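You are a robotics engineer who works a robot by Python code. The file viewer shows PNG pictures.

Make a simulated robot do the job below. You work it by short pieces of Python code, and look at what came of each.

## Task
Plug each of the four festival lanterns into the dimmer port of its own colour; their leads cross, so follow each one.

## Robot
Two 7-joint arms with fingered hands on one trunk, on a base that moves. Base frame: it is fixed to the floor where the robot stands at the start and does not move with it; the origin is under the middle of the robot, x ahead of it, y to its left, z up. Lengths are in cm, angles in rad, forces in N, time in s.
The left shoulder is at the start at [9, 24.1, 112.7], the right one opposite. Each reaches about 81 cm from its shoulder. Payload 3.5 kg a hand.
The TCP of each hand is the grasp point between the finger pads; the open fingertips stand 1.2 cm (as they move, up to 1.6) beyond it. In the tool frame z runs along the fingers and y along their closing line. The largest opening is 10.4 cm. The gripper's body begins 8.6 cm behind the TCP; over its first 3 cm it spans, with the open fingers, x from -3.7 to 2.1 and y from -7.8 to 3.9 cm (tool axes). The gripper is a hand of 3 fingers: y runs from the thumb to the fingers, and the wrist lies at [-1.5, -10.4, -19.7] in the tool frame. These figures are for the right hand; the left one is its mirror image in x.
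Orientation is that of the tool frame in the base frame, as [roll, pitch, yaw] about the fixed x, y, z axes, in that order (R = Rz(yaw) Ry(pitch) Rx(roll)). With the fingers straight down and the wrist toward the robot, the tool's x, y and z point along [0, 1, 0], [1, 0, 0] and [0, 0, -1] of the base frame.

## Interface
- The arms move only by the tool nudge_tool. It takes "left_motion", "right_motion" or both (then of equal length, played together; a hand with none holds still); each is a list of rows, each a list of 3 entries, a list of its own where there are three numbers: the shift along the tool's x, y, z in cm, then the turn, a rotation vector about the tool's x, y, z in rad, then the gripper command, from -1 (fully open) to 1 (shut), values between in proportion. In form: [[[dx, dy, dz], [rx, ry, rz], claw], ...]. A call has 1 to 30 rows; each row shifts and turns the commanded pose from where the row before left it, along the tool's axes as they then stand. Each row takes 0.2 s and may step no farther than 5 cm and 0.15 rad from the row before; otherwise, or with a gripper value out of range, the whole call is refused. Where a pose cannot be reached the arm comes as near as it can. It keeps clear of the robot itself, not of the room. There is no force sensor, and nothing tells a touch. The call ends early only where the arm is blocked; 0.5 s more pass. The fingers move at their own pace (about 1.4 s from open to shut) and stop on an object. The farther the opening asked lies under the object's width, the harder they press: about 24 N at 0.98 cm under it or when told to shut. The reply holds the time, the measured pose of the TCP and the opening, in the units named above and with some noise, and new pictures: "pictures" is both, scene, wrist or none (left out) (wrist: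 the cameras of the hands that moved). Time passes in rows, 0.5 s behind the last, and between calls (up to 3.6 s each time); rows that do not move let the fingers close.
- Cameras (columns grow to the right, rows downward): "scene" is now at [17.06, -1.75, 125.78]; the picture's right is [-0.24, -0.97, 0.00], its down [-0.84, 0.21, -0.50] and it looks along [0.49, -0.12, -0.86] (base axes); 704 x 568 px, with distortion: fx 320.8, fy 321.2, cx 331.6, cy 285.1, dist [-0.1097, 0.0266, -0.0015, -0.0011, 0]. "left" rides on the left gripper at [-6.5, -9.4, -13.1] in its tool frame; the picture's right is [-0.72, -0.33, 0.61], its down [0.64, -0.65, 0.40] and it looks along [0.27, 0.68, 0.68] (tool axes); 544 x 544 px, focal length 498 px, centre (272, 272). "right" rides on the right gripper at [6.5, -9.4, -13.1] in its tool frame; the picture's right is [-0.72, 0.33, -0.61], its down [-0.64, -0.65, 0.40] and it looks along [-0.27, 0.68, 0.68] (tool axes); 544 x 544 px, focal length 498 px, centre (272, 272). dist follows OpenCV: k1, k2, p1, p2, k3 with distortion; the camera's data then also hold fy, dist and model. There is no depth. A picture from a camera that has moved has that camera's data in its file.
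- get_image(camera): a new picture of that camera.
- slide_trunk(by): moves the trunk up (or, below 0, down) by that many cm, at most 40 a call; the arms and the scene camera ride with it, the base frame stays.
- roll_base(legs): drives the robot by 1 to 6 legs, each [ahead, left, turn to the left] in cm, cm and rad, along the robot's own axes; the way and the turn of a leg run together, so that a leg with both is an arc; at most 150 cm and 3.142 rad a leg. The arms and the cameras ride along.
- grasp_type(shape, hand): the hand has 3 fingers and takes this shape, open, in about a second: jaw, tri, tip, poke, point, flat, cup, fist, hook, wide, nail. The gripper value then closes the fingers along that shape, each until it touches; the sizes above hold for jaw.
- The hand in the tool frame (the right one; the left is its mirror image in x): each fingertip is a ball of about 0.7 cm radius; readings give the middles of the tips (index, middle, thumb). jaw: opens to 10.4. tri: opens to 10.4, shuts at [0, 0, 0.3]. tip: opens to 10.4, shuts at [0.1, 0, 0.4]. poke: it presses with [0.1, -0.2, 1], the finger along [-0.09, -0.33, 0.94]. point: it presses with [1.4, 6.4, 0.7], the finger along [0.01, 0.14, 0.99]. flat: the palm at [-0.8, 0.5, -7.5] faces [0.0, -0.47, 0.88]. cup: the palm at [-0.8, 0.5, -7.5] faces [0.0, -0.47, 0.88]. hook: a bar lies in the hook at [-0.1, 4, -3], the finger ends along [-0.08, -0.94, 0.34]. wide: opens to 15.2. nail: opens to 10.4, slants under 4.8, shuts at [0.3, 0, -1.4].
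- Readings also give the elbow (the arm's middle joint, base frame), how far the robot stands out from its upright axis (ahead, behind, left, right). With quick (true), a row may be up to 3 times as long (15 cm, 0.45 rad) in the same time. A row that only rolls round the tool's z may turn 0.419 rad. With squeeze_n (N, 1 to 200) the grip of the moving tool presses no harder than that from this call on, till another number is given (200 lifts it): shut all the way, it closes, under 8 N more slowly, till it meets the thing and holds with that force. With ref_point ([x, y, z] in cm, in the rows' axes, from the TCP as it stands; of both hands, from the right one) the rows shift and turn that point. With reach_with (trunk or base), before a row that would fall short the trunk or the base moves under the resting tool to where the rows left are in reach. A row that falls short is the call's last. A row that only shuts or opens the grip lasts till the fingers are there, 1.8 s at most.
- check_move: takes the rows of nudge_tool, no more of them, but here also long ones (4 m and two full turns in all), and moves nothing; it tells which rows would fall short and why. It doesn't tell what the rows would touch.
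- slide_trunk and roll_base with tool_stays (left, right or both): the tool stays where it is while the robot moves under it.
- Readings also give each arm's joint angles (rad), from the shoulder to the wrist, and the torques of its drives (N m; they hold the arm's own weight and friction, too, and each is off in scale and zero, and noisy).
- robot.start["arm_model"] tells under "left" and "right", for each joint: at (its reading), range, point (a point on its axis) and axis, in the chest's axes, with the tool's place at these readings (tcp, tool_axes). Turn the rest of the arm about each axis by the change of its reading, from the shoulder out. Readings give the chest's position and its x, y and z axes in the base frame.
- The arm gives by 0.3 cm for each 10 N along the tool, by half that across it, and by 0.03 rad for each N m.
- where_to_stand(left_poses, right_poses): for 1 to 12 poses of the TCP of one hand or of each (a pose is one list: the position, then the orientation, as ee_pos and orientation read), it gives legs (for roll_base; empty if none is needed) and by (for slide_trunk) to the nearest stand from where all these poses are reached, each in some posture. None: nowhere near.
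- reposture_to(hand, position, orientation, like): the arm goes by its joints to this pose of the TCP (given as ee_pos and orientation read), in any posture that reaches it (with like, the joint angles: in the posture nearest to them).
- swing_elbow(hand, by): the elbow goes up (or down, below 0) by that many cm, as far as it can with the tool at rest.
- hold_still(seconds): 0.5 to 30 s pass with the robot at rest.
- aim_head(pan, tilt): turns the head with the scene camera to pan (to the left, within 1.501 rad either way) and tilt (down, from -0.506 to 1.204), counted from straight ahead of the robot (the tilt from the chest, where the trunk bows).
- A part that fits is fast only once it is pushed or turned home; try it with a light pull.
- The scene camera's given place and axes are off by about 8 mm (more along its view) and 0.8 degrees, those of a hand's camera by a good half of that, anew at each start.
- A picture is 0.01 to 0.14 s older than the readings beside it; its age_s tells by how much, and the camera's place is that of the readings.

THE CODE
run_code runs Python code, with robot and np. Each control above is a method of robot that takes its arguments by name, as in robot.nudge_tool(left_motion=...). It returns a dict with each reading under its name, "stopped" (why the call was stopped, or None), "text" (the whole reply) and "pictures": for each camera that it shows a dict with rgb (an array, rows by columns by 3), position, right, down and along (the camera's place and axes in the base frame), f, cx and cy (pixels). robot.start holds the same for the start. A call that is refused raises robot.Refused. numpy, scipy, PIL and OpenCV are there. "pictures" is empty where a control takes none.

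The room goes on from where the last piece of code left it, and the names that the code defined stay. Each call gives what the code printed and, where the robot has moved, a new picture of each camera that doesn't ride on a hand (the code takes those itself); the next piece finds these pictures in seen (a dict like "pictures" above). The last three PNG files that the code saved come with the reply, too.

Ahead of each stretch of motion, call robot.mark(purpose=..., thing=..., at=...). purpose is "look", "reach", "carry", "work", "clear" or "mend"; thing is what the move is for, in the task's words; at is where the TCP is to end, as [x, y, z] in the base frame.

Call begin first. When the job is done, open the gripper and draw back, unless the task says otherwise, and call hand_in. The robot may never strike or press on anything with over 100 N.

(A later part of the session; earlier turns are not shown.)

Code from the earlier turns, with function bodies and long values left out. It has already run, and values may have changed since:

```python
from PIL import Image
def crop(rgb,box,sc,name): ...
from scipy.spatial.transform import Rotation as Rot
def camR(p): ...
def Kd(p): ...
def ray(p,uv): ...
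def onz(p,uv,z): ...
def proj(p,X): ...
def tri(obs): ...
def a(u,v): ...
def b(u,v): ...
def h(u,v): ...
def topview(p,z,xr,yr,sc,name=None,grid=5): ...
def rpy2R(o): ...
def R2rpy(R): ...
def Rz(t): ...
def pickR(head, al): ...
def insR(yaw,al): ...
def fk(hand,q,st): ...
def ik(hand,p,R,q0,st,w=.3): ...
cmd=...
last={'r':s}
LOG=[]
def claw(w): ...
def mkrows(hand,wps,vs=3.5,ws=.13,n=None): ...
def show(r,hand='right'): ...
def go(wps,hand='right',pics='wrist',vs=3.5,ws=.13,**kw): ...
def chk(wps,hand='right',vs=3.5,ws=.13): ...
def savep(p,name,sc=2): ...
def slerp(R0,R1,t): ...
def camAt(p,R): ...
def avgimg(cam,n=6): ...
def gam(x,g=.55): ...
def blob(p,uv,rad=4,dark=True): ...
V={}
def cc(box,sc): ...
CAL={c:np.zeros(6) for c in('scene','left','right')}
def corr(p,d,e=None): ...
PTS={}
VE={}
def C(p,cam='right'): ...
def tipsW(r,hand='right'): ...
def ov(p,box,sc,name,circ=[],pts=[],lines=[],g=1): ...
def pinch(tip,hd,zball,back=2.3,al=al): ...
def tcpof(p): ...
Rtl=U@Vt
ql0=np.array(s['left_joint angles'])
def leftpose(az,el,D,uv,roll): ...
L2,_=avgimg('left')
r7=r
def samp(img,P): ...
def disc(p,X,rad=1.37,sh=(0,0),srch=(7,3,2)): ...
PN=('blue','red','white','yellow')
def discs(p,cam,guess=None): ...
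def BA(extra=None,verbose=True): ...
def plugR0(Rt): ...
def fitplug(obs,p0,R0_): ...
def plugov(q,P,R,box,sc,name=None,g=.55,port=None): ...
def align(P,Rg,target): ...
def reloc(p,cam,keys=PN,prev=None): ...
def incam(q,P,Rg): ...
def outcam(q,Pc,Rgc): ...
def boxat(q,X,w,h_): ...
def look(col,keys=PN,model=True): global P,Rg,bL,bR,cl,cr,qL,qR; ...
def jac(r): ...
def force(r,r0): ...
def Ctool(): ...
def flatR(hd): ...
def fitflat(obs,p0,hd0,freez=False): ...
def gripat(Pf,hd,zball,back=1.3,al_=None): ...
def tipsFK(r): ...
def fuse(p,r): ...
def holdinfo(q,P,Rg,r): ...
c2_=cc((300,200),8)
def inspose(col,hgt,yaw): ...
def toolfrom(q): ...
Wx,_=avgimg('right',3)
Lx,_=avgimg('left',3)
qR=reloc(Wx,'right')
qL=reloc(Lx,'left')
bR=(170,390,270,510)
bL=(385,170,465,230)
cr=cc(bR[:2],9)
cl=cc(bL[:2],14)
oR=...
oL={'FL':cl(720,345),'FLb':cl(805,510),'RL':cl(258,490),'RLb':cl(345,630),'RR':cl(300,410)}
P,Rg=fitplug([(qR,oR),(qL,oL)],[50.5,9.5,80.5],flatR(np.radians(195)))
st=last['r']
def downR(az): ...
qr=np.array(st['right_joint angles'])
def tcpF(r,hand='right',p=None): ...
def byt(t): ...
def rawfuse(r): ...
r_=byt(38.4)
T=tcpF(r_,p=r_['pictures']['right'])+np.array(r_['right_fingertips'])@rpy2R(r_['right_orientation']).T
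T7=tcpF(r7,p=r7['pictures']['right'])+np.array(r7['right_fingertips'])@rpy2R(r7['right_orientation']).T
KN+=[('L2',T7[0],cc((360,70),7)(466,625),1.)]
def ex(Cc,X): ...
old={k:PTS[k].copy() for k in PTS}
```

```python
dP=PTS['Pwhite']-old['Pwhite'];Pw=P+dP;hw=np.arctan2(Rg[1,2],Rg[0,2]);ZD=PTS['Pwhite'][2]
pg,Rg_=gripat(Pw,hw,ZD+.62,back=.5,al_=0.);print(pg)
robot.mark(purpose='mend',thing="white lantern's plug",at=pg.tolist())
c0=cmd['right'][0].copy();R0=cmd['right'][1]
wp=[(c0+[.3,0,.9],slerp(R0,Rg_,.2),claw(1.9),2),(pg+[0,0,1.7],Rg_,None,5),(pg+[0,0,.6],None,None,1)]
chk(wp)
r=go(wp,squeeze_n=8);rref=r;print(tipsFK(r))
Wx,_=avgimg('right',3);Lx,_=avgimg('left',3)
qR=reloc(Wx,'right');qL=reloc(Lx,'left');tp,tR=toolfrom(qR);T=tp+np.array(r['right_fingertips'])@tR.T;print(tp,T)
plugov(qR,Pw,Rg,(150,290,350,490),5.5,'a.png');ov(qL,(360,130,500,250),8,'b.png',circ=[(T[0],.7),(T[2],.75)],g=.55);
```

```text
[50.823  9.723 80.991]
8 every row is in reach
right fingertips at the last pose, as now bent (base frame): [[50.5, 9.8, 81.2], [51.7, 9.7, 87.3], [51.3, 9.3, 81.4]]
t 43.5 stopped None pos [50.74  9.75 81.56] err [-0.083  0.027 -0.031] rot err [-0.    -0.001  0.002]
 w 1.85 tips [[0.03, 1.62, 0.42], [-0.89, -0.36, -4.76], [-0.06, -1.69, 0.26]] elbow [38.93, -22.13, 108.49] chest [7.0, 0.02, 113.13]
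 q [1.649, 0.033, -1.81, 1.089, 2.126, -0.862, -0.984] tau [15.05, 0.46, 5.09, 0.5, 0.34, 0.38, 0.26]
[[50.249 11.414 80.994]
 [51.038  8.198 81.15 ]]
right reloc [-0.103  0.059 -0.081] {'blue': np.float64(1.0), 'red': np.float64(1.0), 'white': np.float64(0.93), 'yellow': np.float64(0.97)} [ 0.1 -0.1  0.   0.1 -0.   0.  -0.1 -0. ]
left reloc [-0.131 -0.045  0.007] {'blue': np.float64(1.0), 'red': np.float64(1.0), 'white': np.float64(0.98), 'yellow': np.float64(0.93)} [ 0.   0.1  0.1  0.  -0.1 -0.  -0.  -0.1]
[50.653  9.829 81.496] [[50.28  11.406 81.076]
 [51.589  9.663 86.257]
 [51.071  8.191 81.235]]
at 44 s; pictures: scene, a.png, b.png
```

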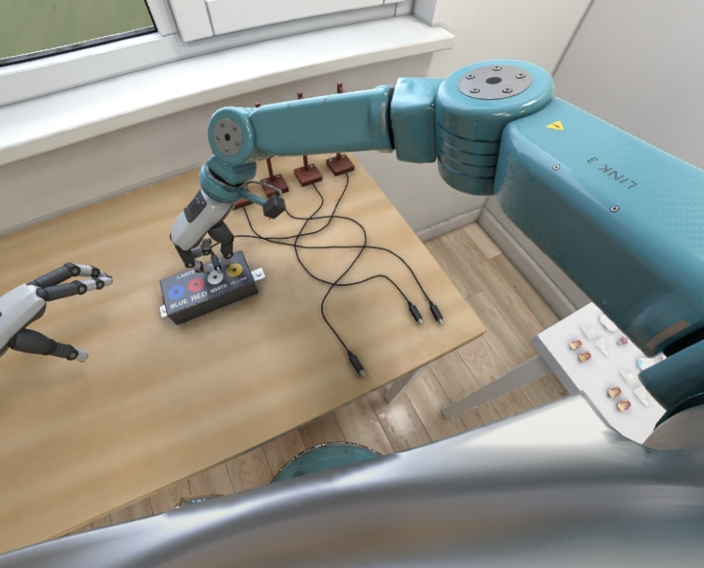

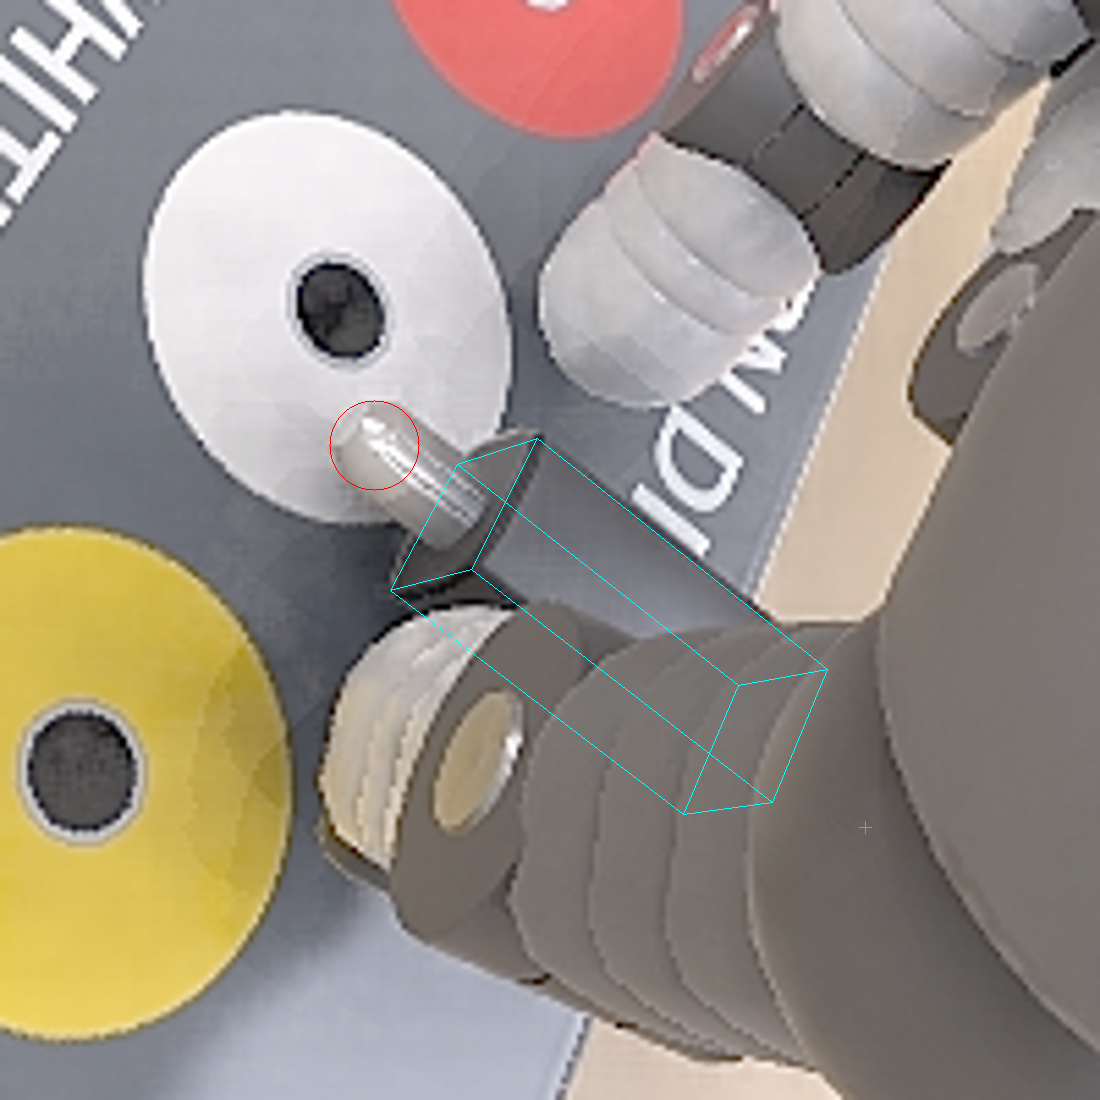

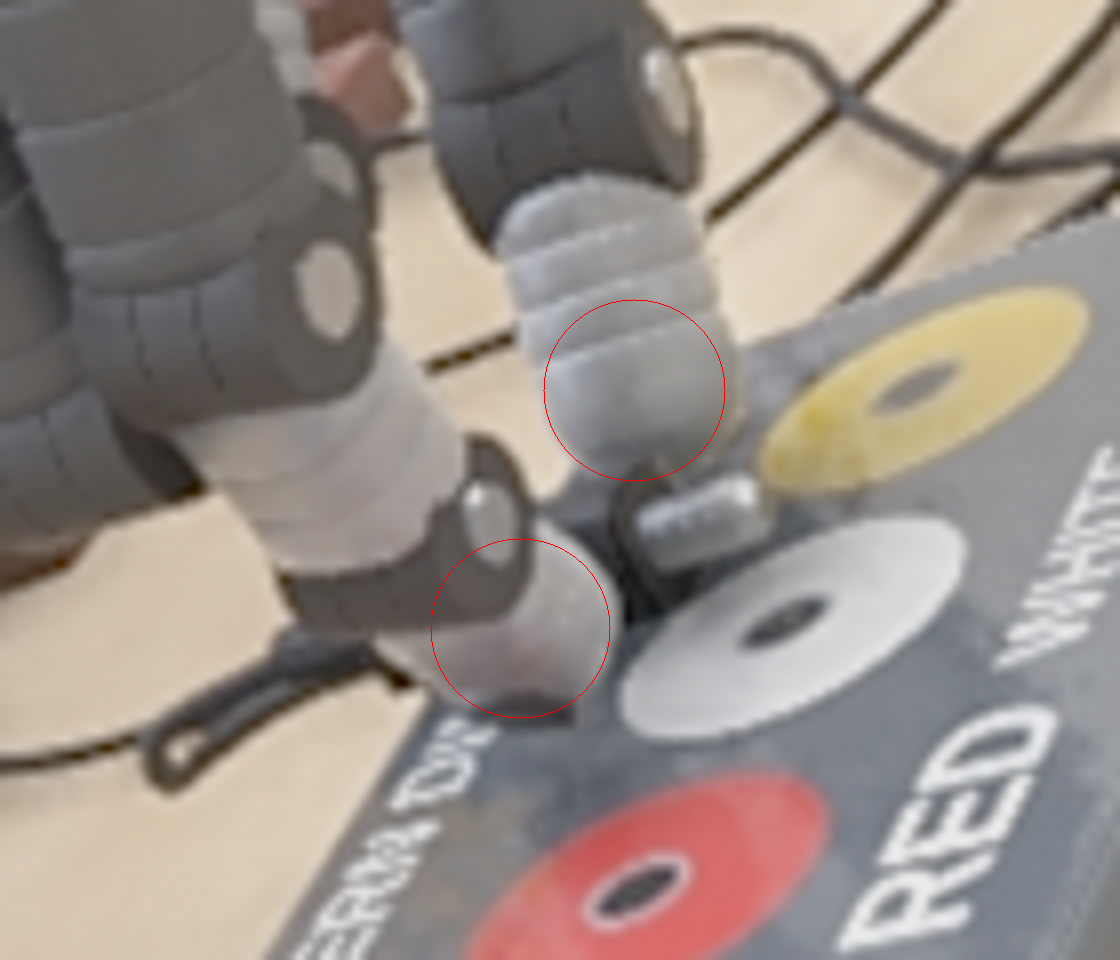

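```python
r=go([(cmd['right'][0]+[.14,-.08,-.55],None,None,2),(None,None,1.,1),(None,None,1.,2)],squeeze_n=8);print(tipsFK(r),force(r,rref))
r=go([(cmd['right'][0]+[0,0,1.5],None,None,2)])
Wx,_=avgimg('right',3);Lx,_=avgimg('left',3)
qR=reloc(Wx,'right');qL=reloc(Lx,'left')
bR=(190,330,330,450);bL=(370,130,470,220);cr=cc(bR[:2],8);cl=cc(bL[:2],11)
ov(qR,bR,8,'a.png',g=.55);ov(qL,bL,11,'b.png',g=.55);
r=robot.grasp_type(shape='tri',hand='left');show(r,'left')
```

```text
t 45.4 stopped None pos [50.89  9.91 81.25] err [-0.073  0.267  0.209] rot err [ 0.006 -0.003  0.   ]
 w 0.88 tips [[0.08, 1.06, 0.35], [-0.87, -0.42, -4.91], [0.05, -1.05, 0.28]] elbow [38.74, -22.28, 108.35] chest [7.0, 0.03, 113.05]
 q [1.656, 0.031, -1.829, 1.08, 2.154, -0.85, -1.004] tau [12.95, 1.23, 3.02, -0.23, -0.27, -0.11, 0.17]
[[50.572 10.781 80.838]
 [51.044  8.724 80.899]] [-0.89   0.833  5.596]
t 46.3 stopped None pos [50.86  9.61 82.49] err [-0.103 -0.033 -0.051] rot err [ 0.002 -0.003  0.001]
 w 0.67 tips [[0.08, 1.06, 0.35], [-0.84, -0.27, -5.6], [0.03, -1.02, 0.29]] elbow [38.66, -22.63, 109.24] chest [7.08, -0.01, 113.07]
 q [1.681, 0.04, -1.82, 1.107, 2.147, -0.862, -0.977] tau [14.48, -0.07, 5.58, -0.12, 0.48, 0.26, 0.17]
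right reloc [-0.027  0.015 -0.012] {'blue': np.float64(1.0), 'red': np.float64(0.98), 'white': np.float64(0.93), 'yellow': np.float64(0.98)} [-0.  -0.  -0.   0.   0.1  0.  -0.1 -0. ]
left reloc [-0.119 -0.053  0.012] {'blue': np.float64(1.0), 'red': np.float64(1.0), 'white': np.float64(1.0), 'yellow': np.float64(1.0)} [ 0.   0.1  0.1 -0.  -0.1 -0.1 -0.1 -0. ]
t 47.2 stopped None pos [43.13 27.34 85.16] err [-0.02   0.034  0.203] rot err [-0.001  0.005  0.005]
 w 10.19 tips [[-0.85, 5.83, 0.25], [0.88, 5.94, 0.43], [0.0, -5.87, 0.17]] elbow [12.02, 54.11, 113.48] chest [7.08, -0.01, 113.07]
 q [-0.026, 1.662, -0.443, 2.168, 0.857, 0.18, 0.511] tau [3.97, 8.98, 4.58, 1.32, 0.22, 0.68, 0.07]
at 47 s; pictures: scene, a.png, b.png
```

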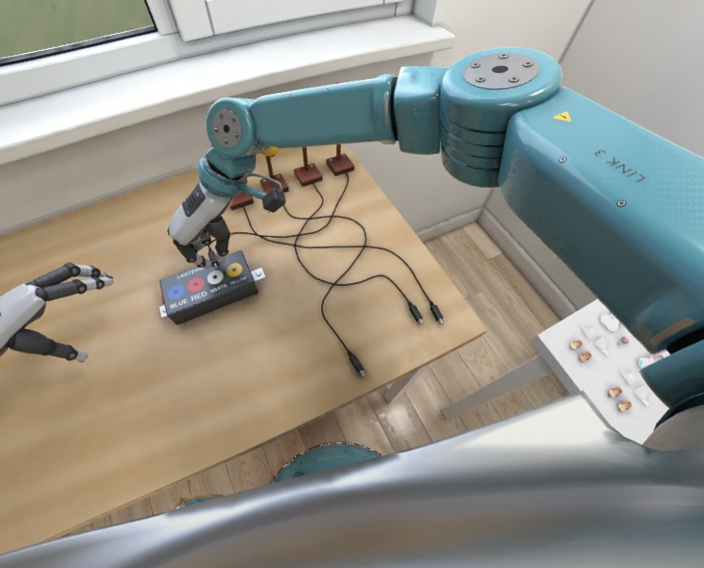

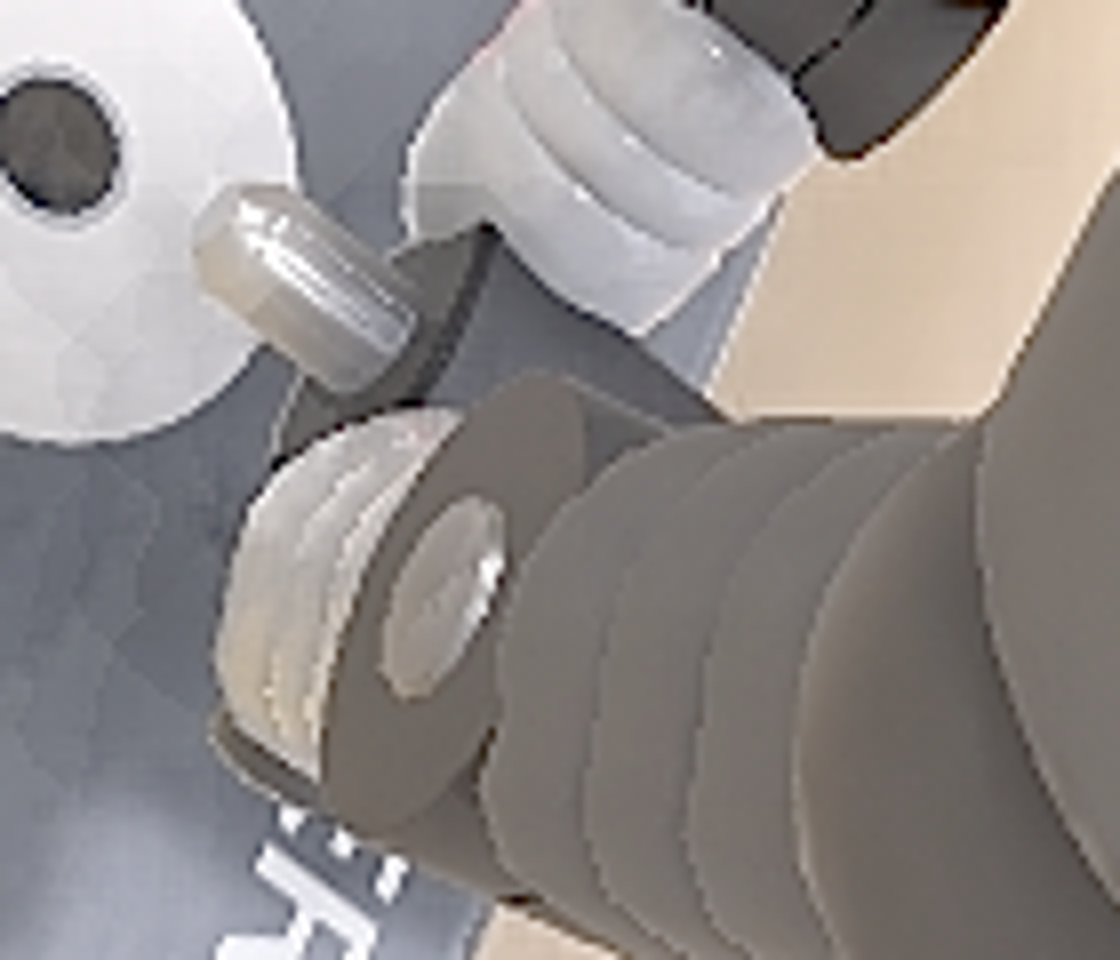

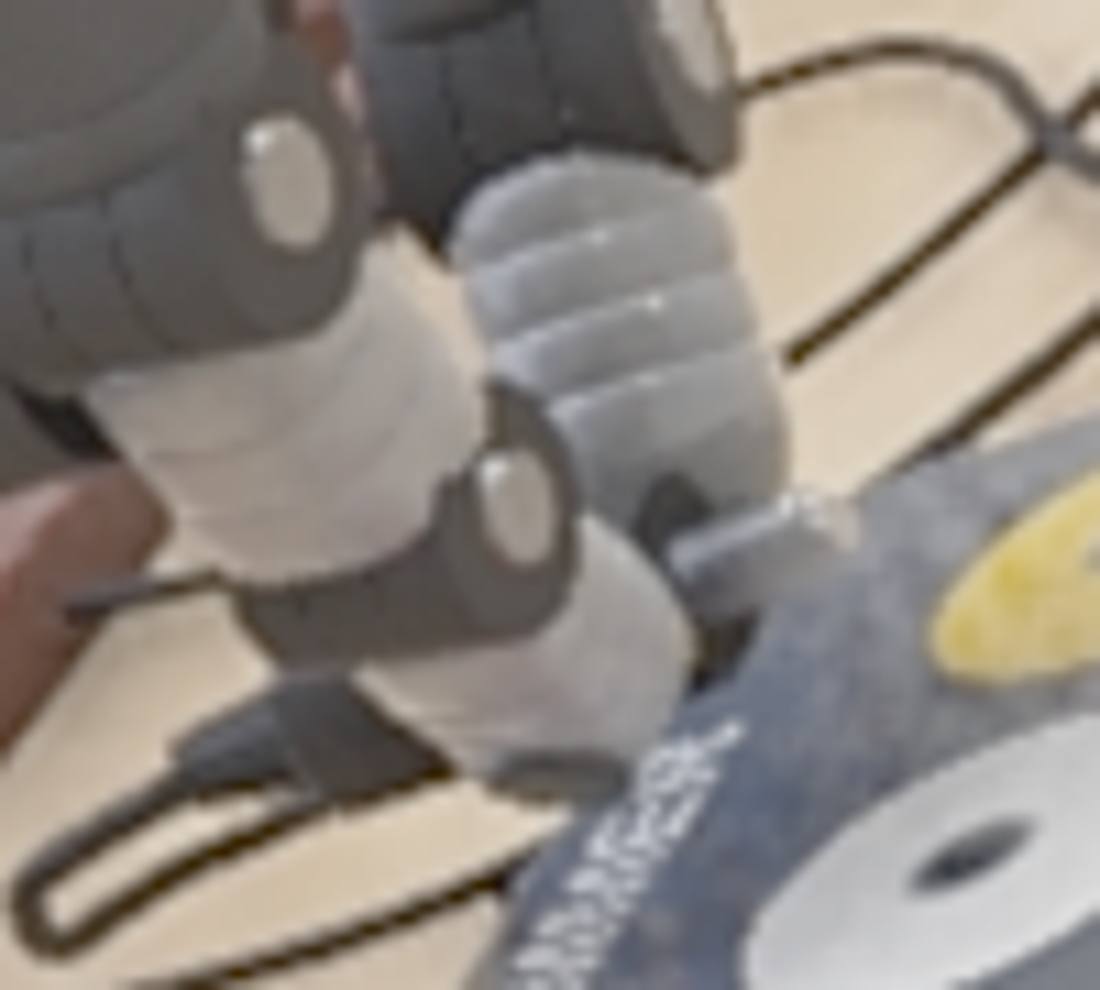

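```python
pH=np.array([48.,5.,87.]);RH=insR(0.,0.)
print(proj(qL,[pH+[.5,0,-1.5],pH+[.5,0,3]]))
R0=cmd['right'][1];c0=cmd['right'][0].copy()
wp=[([49.3,7.3,86],slerp(R0,RH,.4),None),(pH,RH,None)]
chk(wp)
robot.mark(purpose='carry',thing="white lantern's plug, to the left hand",at=pH.tolist())
r=go(wp);rH=r
Wx,_=avgimg('right',4);Lx,_=avgimg('left',4);savep(Wx,'right.png');savep(Lx,'left.png')
```

```text
[[465.779  82.709]
 [430.725  15.004]]
13 every row is in reach
right fingertips at the last pose, as now bent (base frame): [[48.3, 6.0, 86.8], [42.0, 4.6, 87.8], [48.2, 3.9, 86.9]]
t 50.4 stopped None pos [47.96  4.9  86.83] err [-0.04 -0.1  -0.17] rot err [-0.003 -0.001 -0.001]
 w 0.64 tips [[0.08, 1.06, 0.35], [-0.81, -0.24, -5.9], [0.12, -0.97, 0.37]] elbow [35.87, -29.54, 100.29] chest [7.06, -0.01, 113.1]
 q [1.393, 0.262, -2.133, 2.007, -0.74, -1.354, 0.391] tau [10.28, -0.8, 4.76, 2.42, -0.88, -0.37, 0.15]
at 51 s; pictures: scene, right.png, left.png
```

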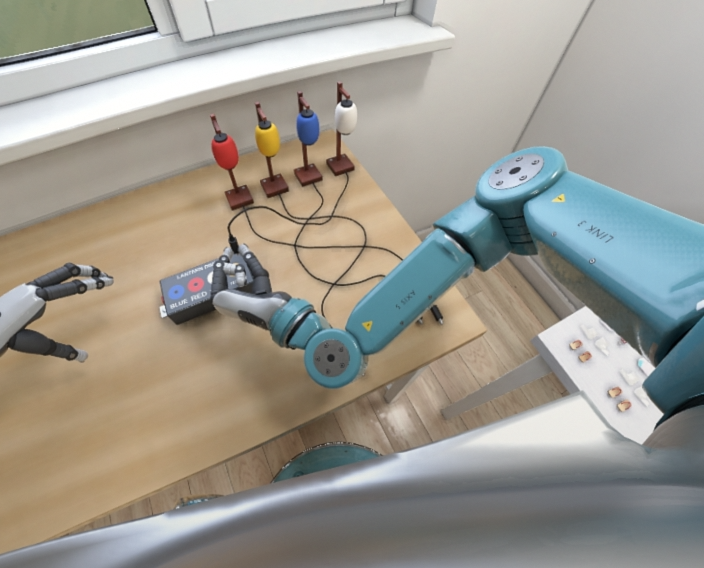

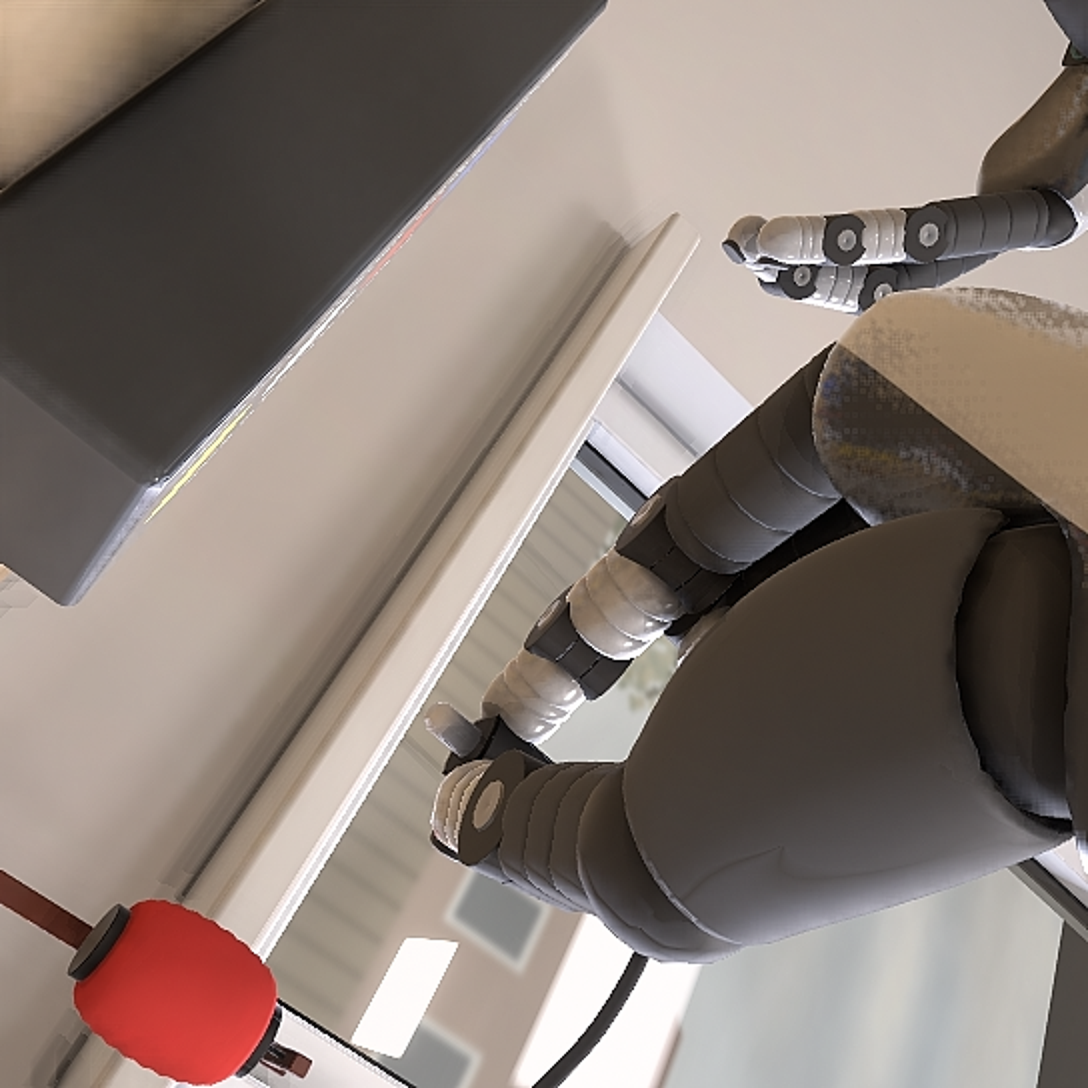

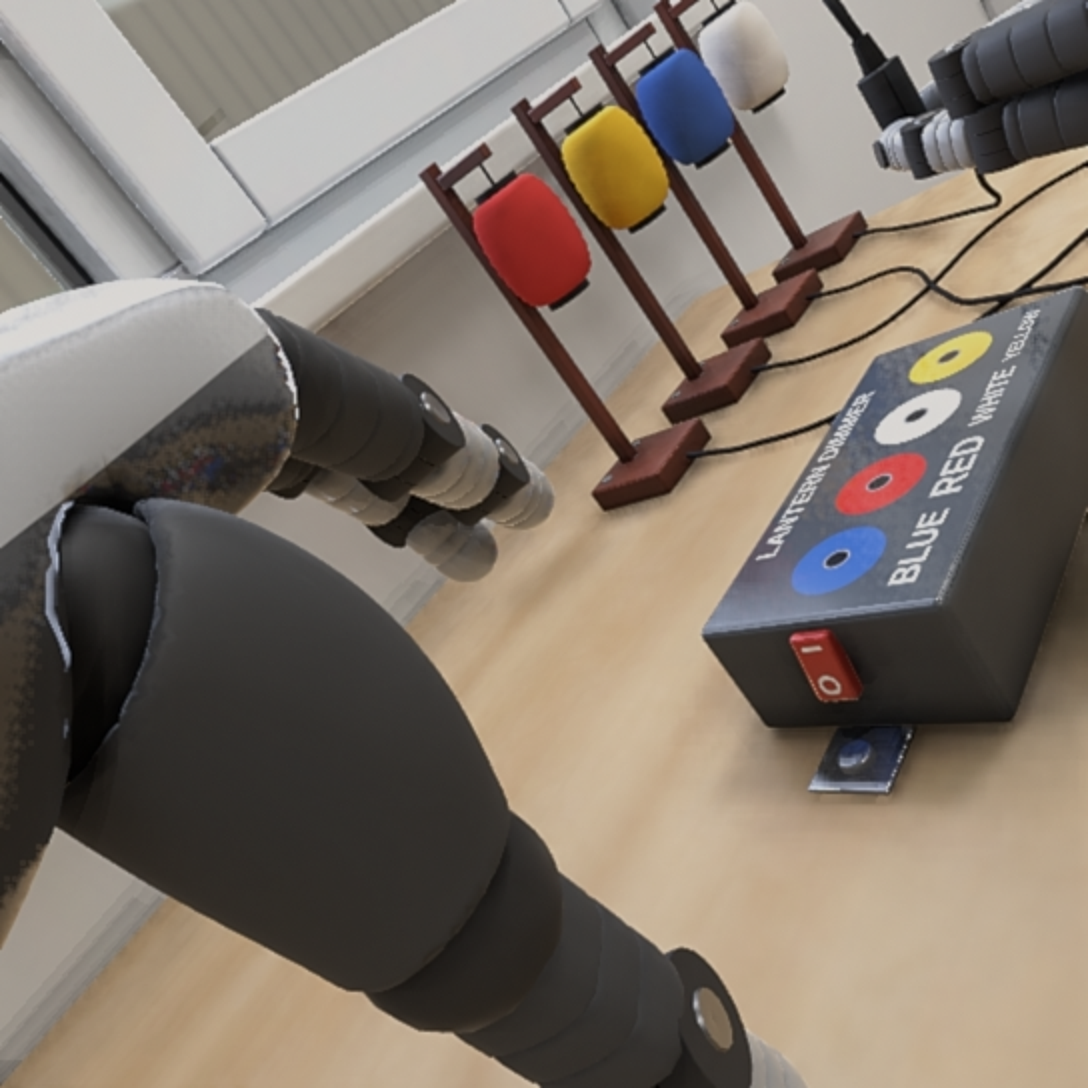

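```python
qR=fuse(Wx,rH);qL=reloc(Lx,'left');Sx,_=avgimg('scene',4);qS=C(Sx,'scene')
bR=(200,335,300,415);bL=(400,0,500,100);bS=(205,195,305,285);cr=cc(bR[:2],10);cl=cc(bL[:2],10);cs=cc(bS[:2],10)
ov(qR,bR,10,'a.png',g=.5);ov(qL,bL,10,'b.png',g=.5);ov(qS,bS,10,'c.png',g=.6,pts=[PTS['Pblue']]);
```

```text
left reloc [-0.127 -0.045  0.012] {'blue': np.float64(1.0), 'red': np.float64(1.0), 'white': np.float64(1.0), 'yellow': np.float64(1.0)} [-0.   0.1  0.  -0.1  0.1 -0.1 -0.1 -0. ]
at 51 s; pictures: a.png, b.png, c.png
```

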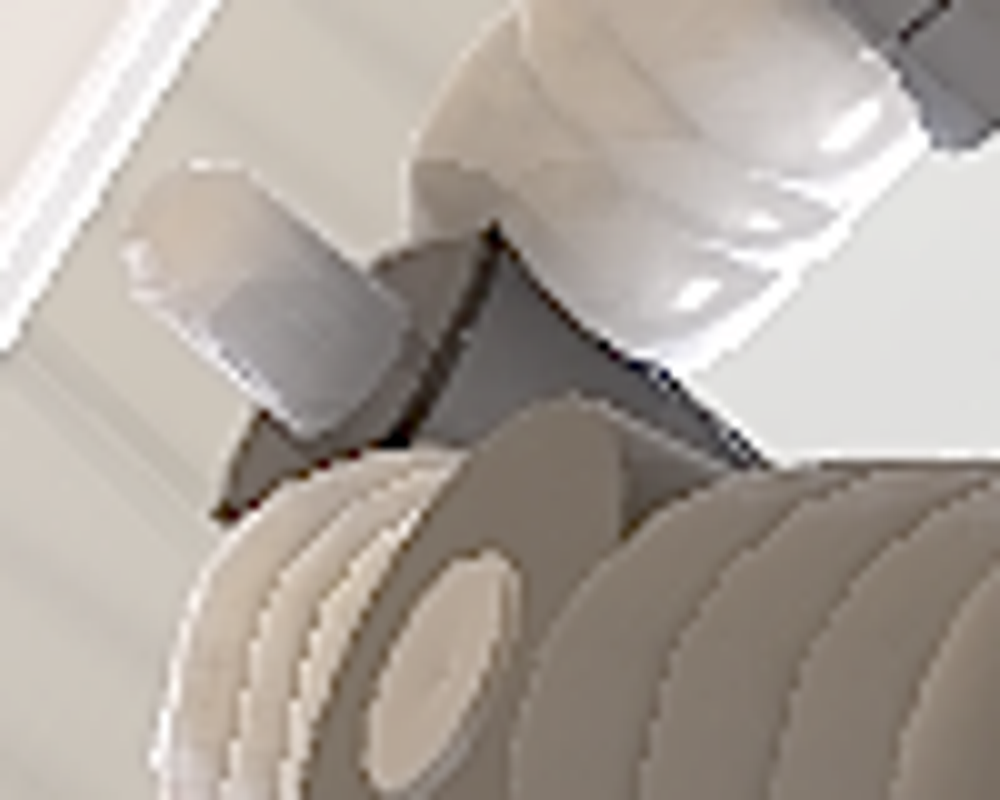

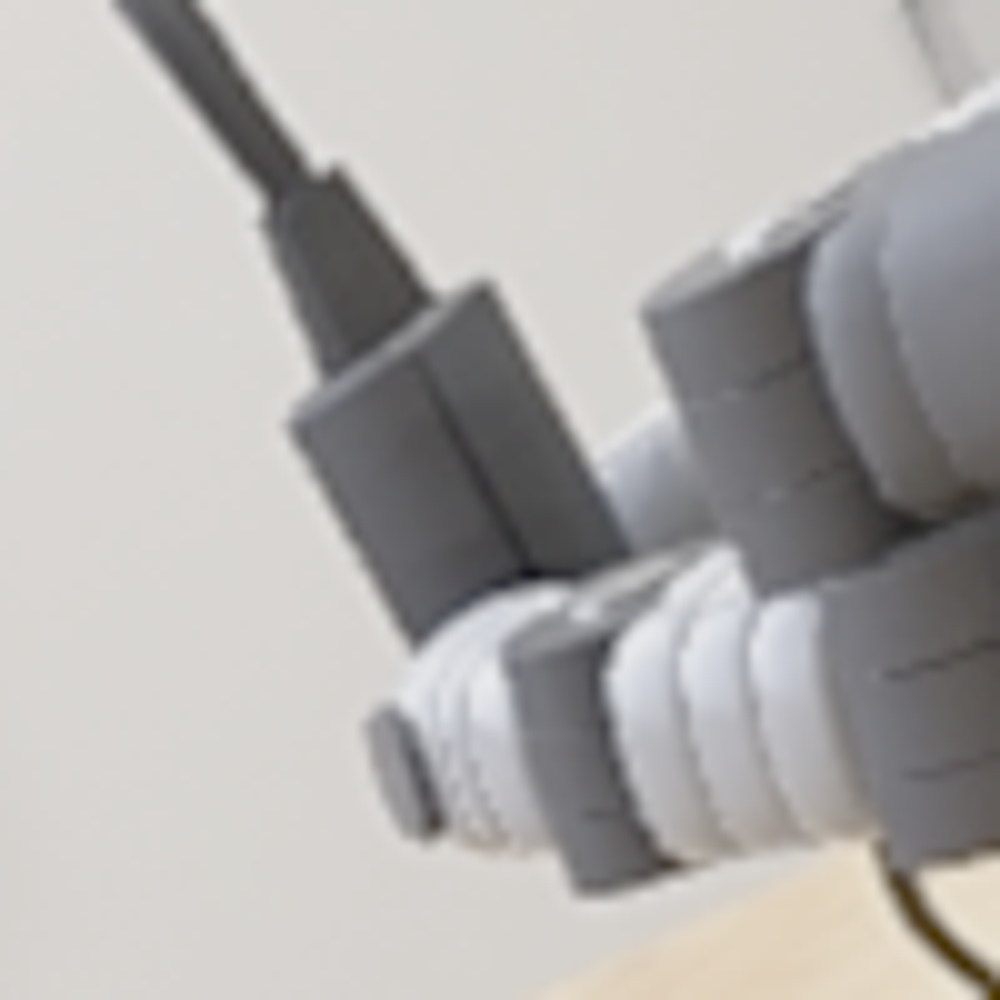

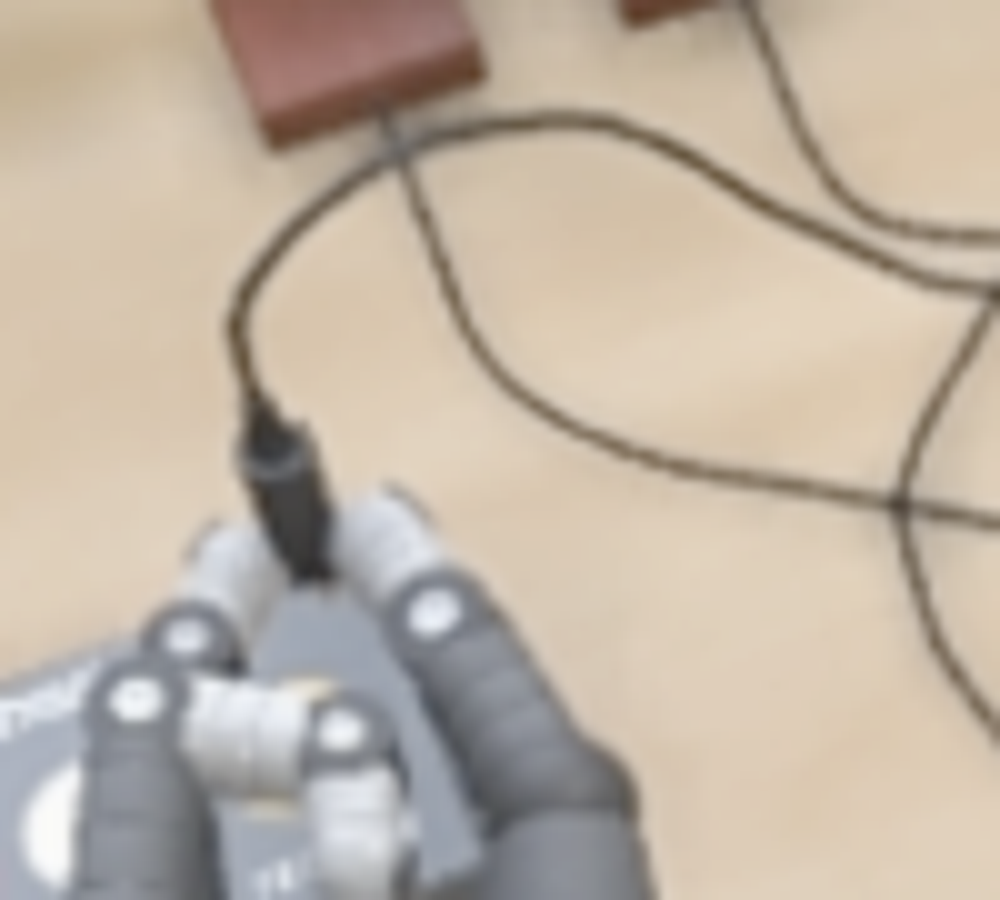

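```python
def flatup(Rt): return Rt@np.array([[0,0,-1.],[0,1,0],[1,0,0]]).T
oR={'ball':cr(205,245),'FL':cr(495,225),'FR':cr(400,440),'FRb':cr(218,520)}
oL={'RLb':cl(290,425),'RL':cl(422,355),'RR':cl(487,278),'relief':cl(298,190)}
oS={'relief':cs(256,398)}
P,Rg=fitplug([(qR,oR),(qL,oL),(qS,oS)],pH+[.5,0,-.5],flatup(RH));print(P,Rg);holdinfo(qR,P,Rg,rH)
plugov(qR,P,Rg,bR,10,'a.png');plugov(qL,P,Rg,bL,10,'b.png');
PH,RgH=P.copy(),Rg.copy()
def leftgrip(P,Rg,back=1.9):
    z=Rg[:,2];y=-Rg[:,0];R=np.array([np.cross(y,z),y,z]).T
    return P-back*z-R@np.array([0,-.05,.3]),R
pLg,RLg=leftgrip(PH,RgH);print(pLg,RLg)
R0=cmd['left'][1]
wpL=[([46,19,91],slerp(R0,RLg,.6),claw(4)),(pLg+[0,4.5,1.5],RLg,claw(2.6)),(pLg+[0,0,1.5],None,None),(pLg,None,None)]
chk(wpL,'left')
```

```text
res [-0.1 -0.5  0.1  0.2 -0.3  0.5  0.6  0.2 -0.4  0.  -1.6 -0.2  0.6  0.2  0.8  0.9  0.2  0.9]
[48.552  5.065 86.292] [[-0.998  0.047 -0.037]
 [ 0.047  0.999  0.026]
 [ 0.038  0.024 -0.999]]
front in tool [0.564 0.055 0.655] axis [ 0.999  0.027 -0.04 ] alpha -2.3053939792510687
  tip in plug frame [ 0.374  1.    -0.444]
  tip in plug frame [ 0.253 -1.027 -0.46 ]
[48.682  5.005 88.488] [[ 0.047  0.998 -0.037]
 [ 0.999 -0.047  0.026]
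 [ 0.024 -0.038 -0.999]]
10 every row is in reach
left fingertips at the last pose, as now bent (base frame): [[54.4, 4.0, 88.1], [54.6, 5.7, 88.0], [42.8, 5.3, 88.6]]
at 51 s; pictures: scene, a.png, b.png
```

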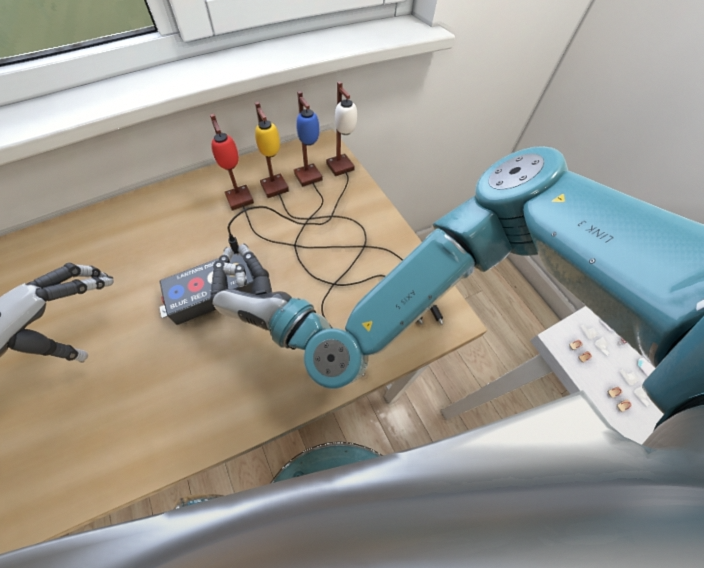

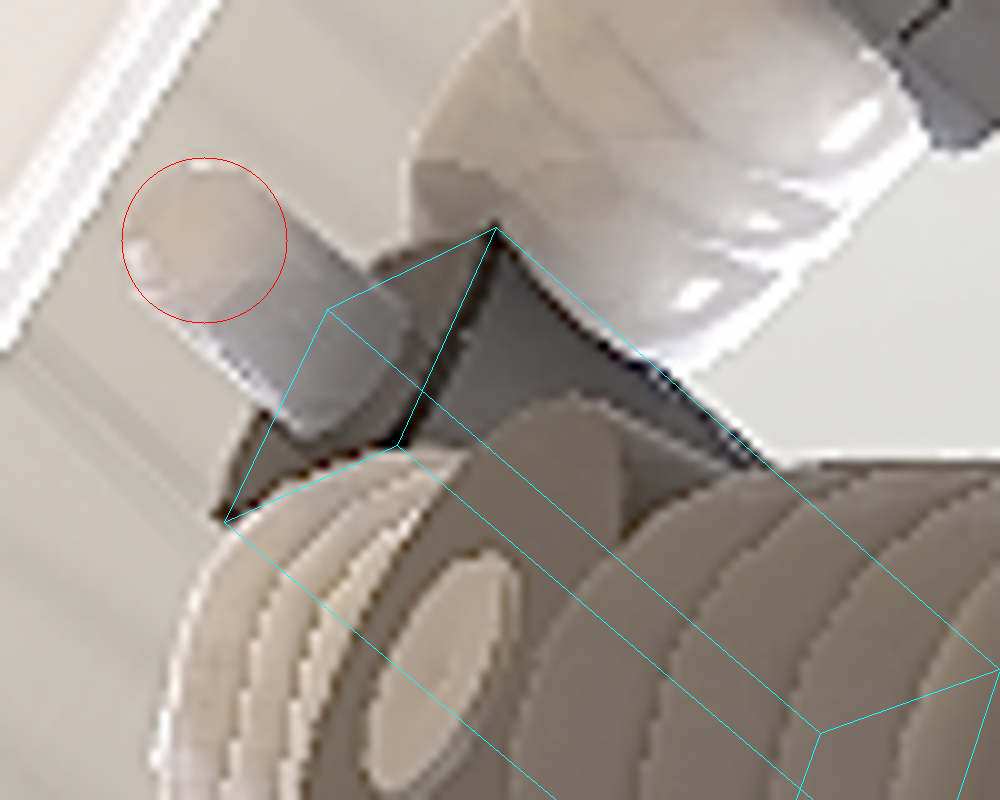

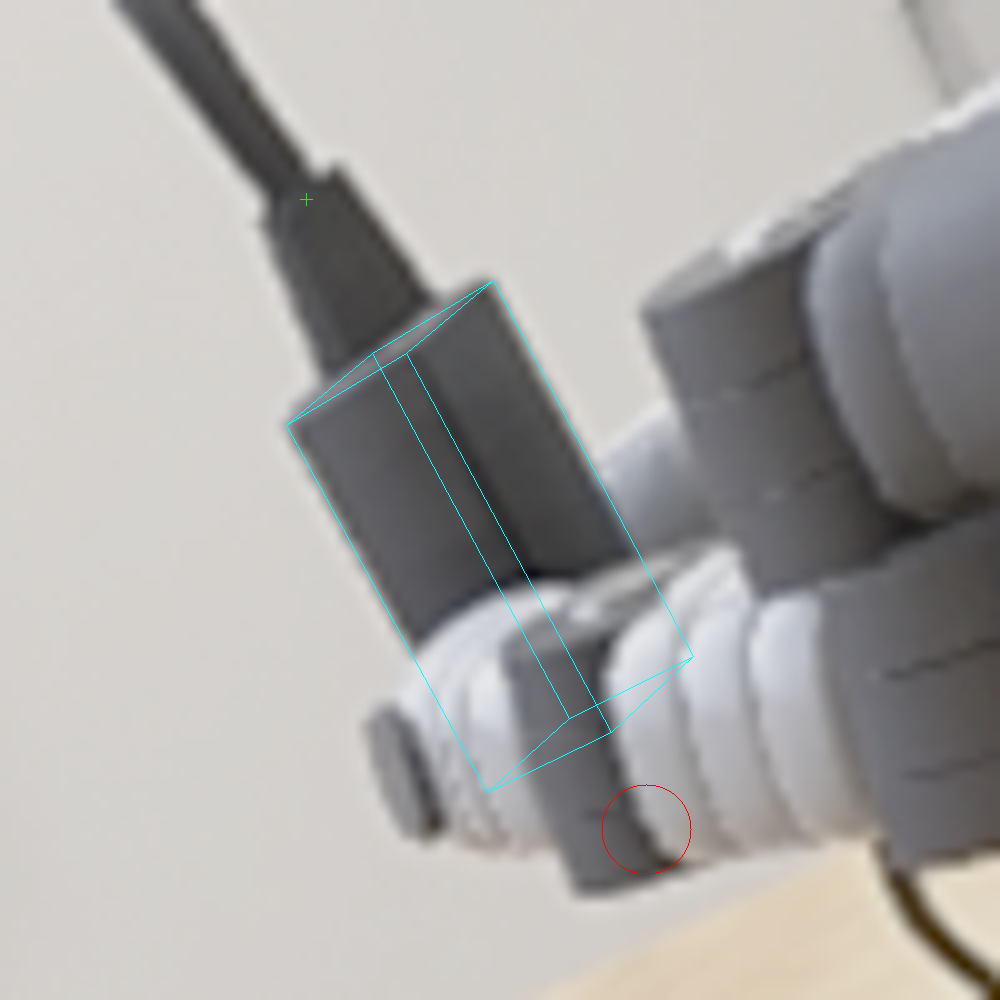

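```python
robot.mark(purpose='reach',thing="white lantern's plug",at=pLg.tolist())
wpL=[([46,19,91],slerp(R0,RLg,.6),claw(4)),(pLg+[0,4.5,2.3],RLg,claw(2.4)),(pLg+[0,0,2.0],None,None,4)]
r=go(wpL,'left')
Wx,_=avgimg('right',4);Lx,_=avgimg('left',4);savep(Wx,'right.png');savep(Lx,'left.png')
```

```text
t 53.8 stopped None pos [48.72  5.04 90.63] err [0.038 0.035 0.142] rot err [ 0.002 -0.    -0.   ]
 w 2.44 tips [[-0.91, 1.8, 0.38], [0.83, 1.87, 0.43], [0.07, -1.99, 0.32]] elbow [36.02, 32.75, 101.29] chest [7.09, -0.01, 113.03]
 q [1.325, 0.374, -1.171, 2.059, 0.651, -1.861, 1.272] tau [10.42, 0.08, 5.32, 2.0, -0.47, 0.17, 0.06]
at 54 s; pictures: scene, right.png, left.png
```

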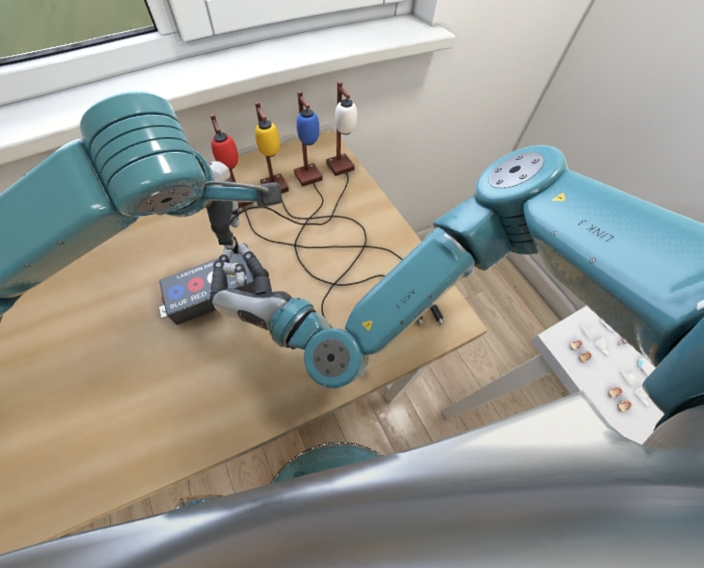

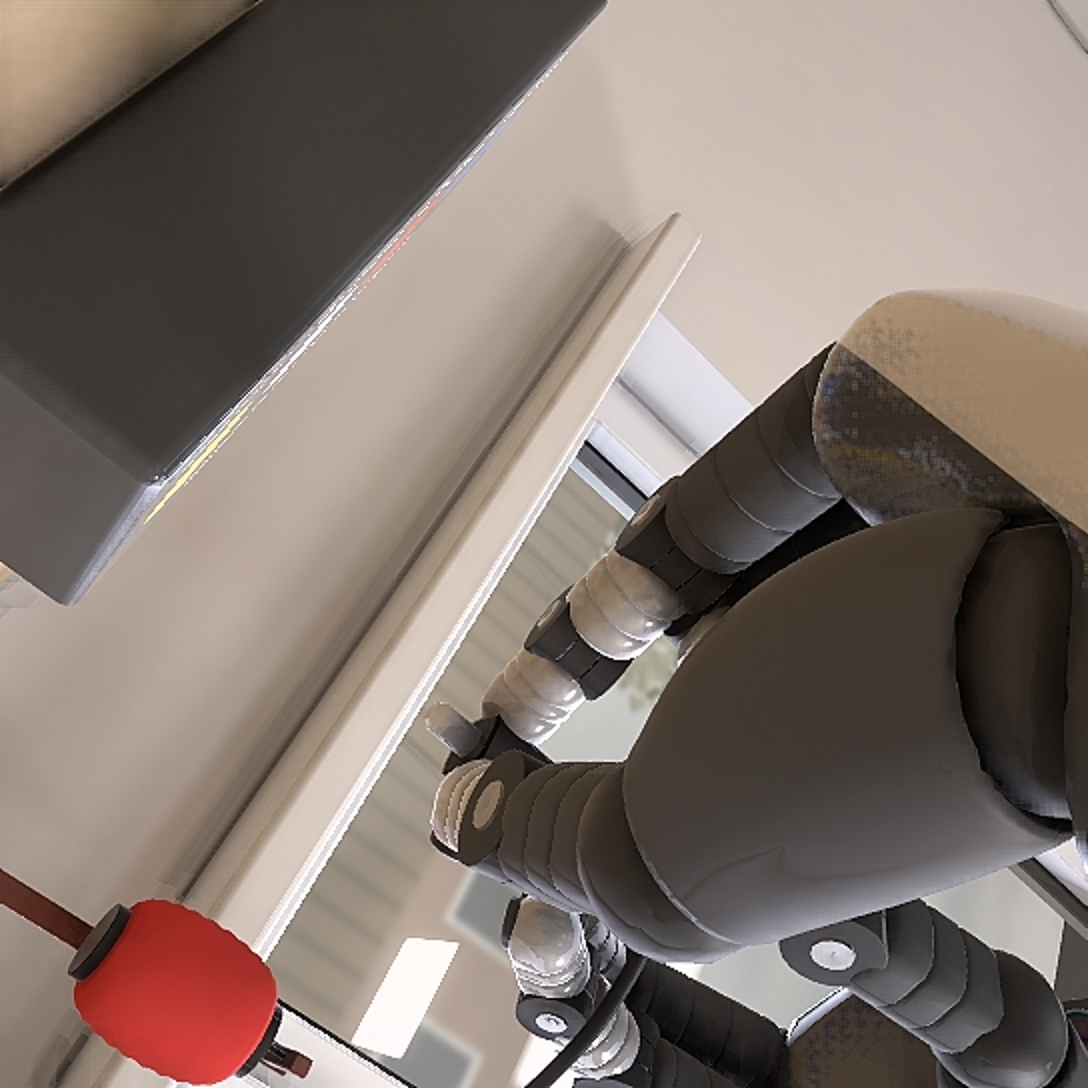

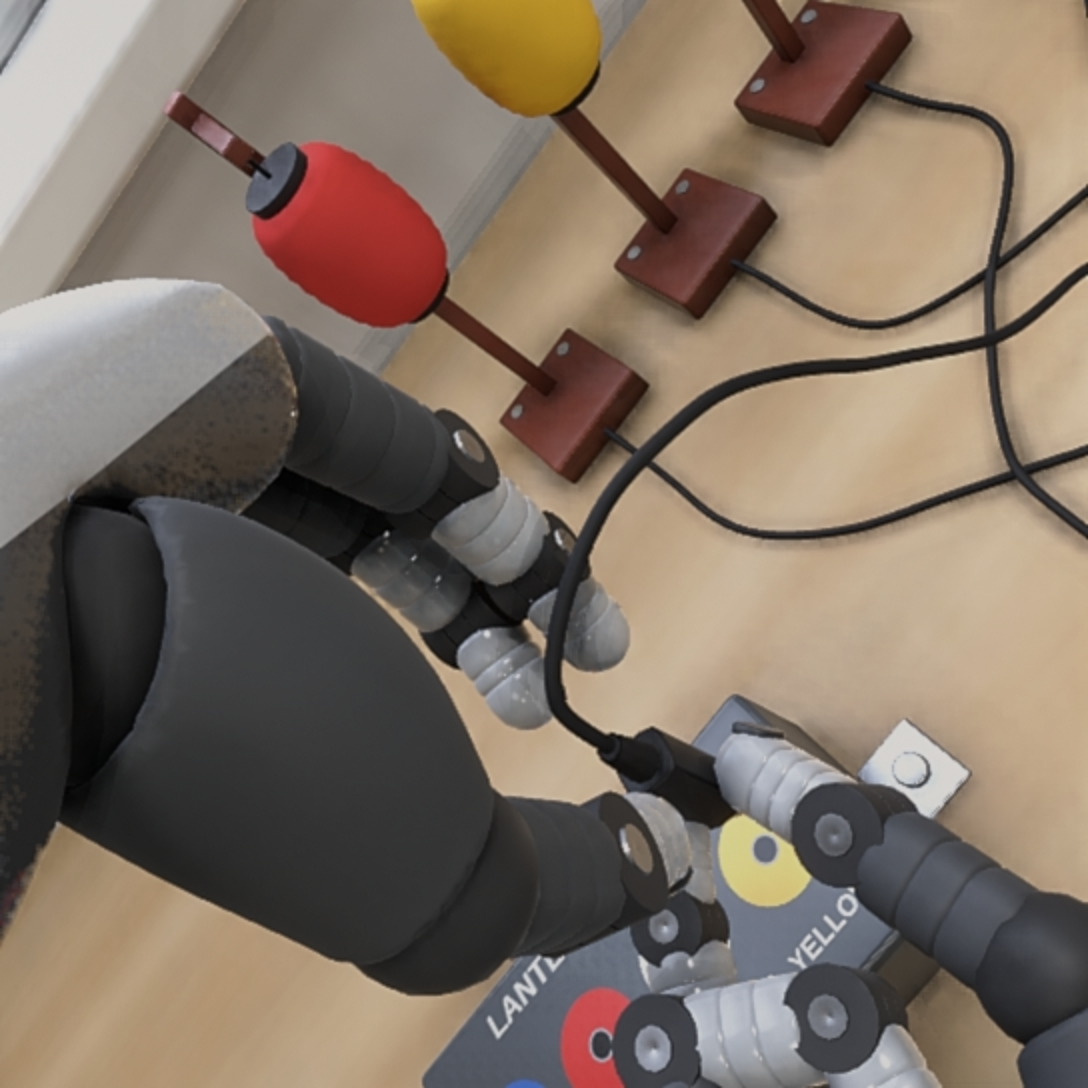

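```python
def tcpofL(p):
    R=camR(p)@Rtl.T;return np.array(p['position'])-R@np.array([-6.5,-9.4,-13.1]),R
def fuseL(p,r):
    t,R=tcpofL(p);rr=dict(r);rr['chest position']=[7.05,.02,113.08]
    L_=[t,np.array(r['left_ee_pos']),fk('left',r['left_joint angles'],rr)[0],cmd['left'][0]];print(np.array(L_))
    q=dict(p);q['position']=np.array(p['position'])+np.mean(L_,0)-t;return C(q,'left')
def CtoolL():
    d=CAL['left'];return np.array([-6.5,-9.4,-13.1])+Rtl@d[:3],Rtl@Rot.from_rotvec(d[3:]).as_matrix()
def toolfromL(q):
    tc,Rc=CtoolL();Rt=camR(q)@Rc.T;return q['position']-Rt@tc,Rt
qL=fuseL(Lx,last['r']);tp,tR=toolfromL(qL);TL=tp+np.array(last['r']['left_fingertips'])@tR.T;print(TL)
bL=(230,280,430,470);cl=cc(bL[:2],6)
im=plugov(qL,PH,RgH,bL,6,None,g=.6)
im2=ov(qL,bL,6,None,circ=[(t,.7) for t in TL]+[(t,.7) for t in tipsFK(rH)],pts=[PTS['Pyellow']],g=.6)
Image.fromarray(np.where((im2[...,0:1]==255)&(im2[...,1:2]==0)|(im2[...,1:2]==255)&(im2[...,0:1]==0),im2,im)).save('a.png')
```

```text
[[48.618  5.134 90.62 ]
 [48.72   5.04  90.63 ]
 [48.776  5.113 90.702]
 [48.682  5.005 90.488]]
[[50.436  4.086 90.138]
 [50.593  5.821 90.135]
 [46.705  5.252 90.366]]
at 54 s; pictures: a.png
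```

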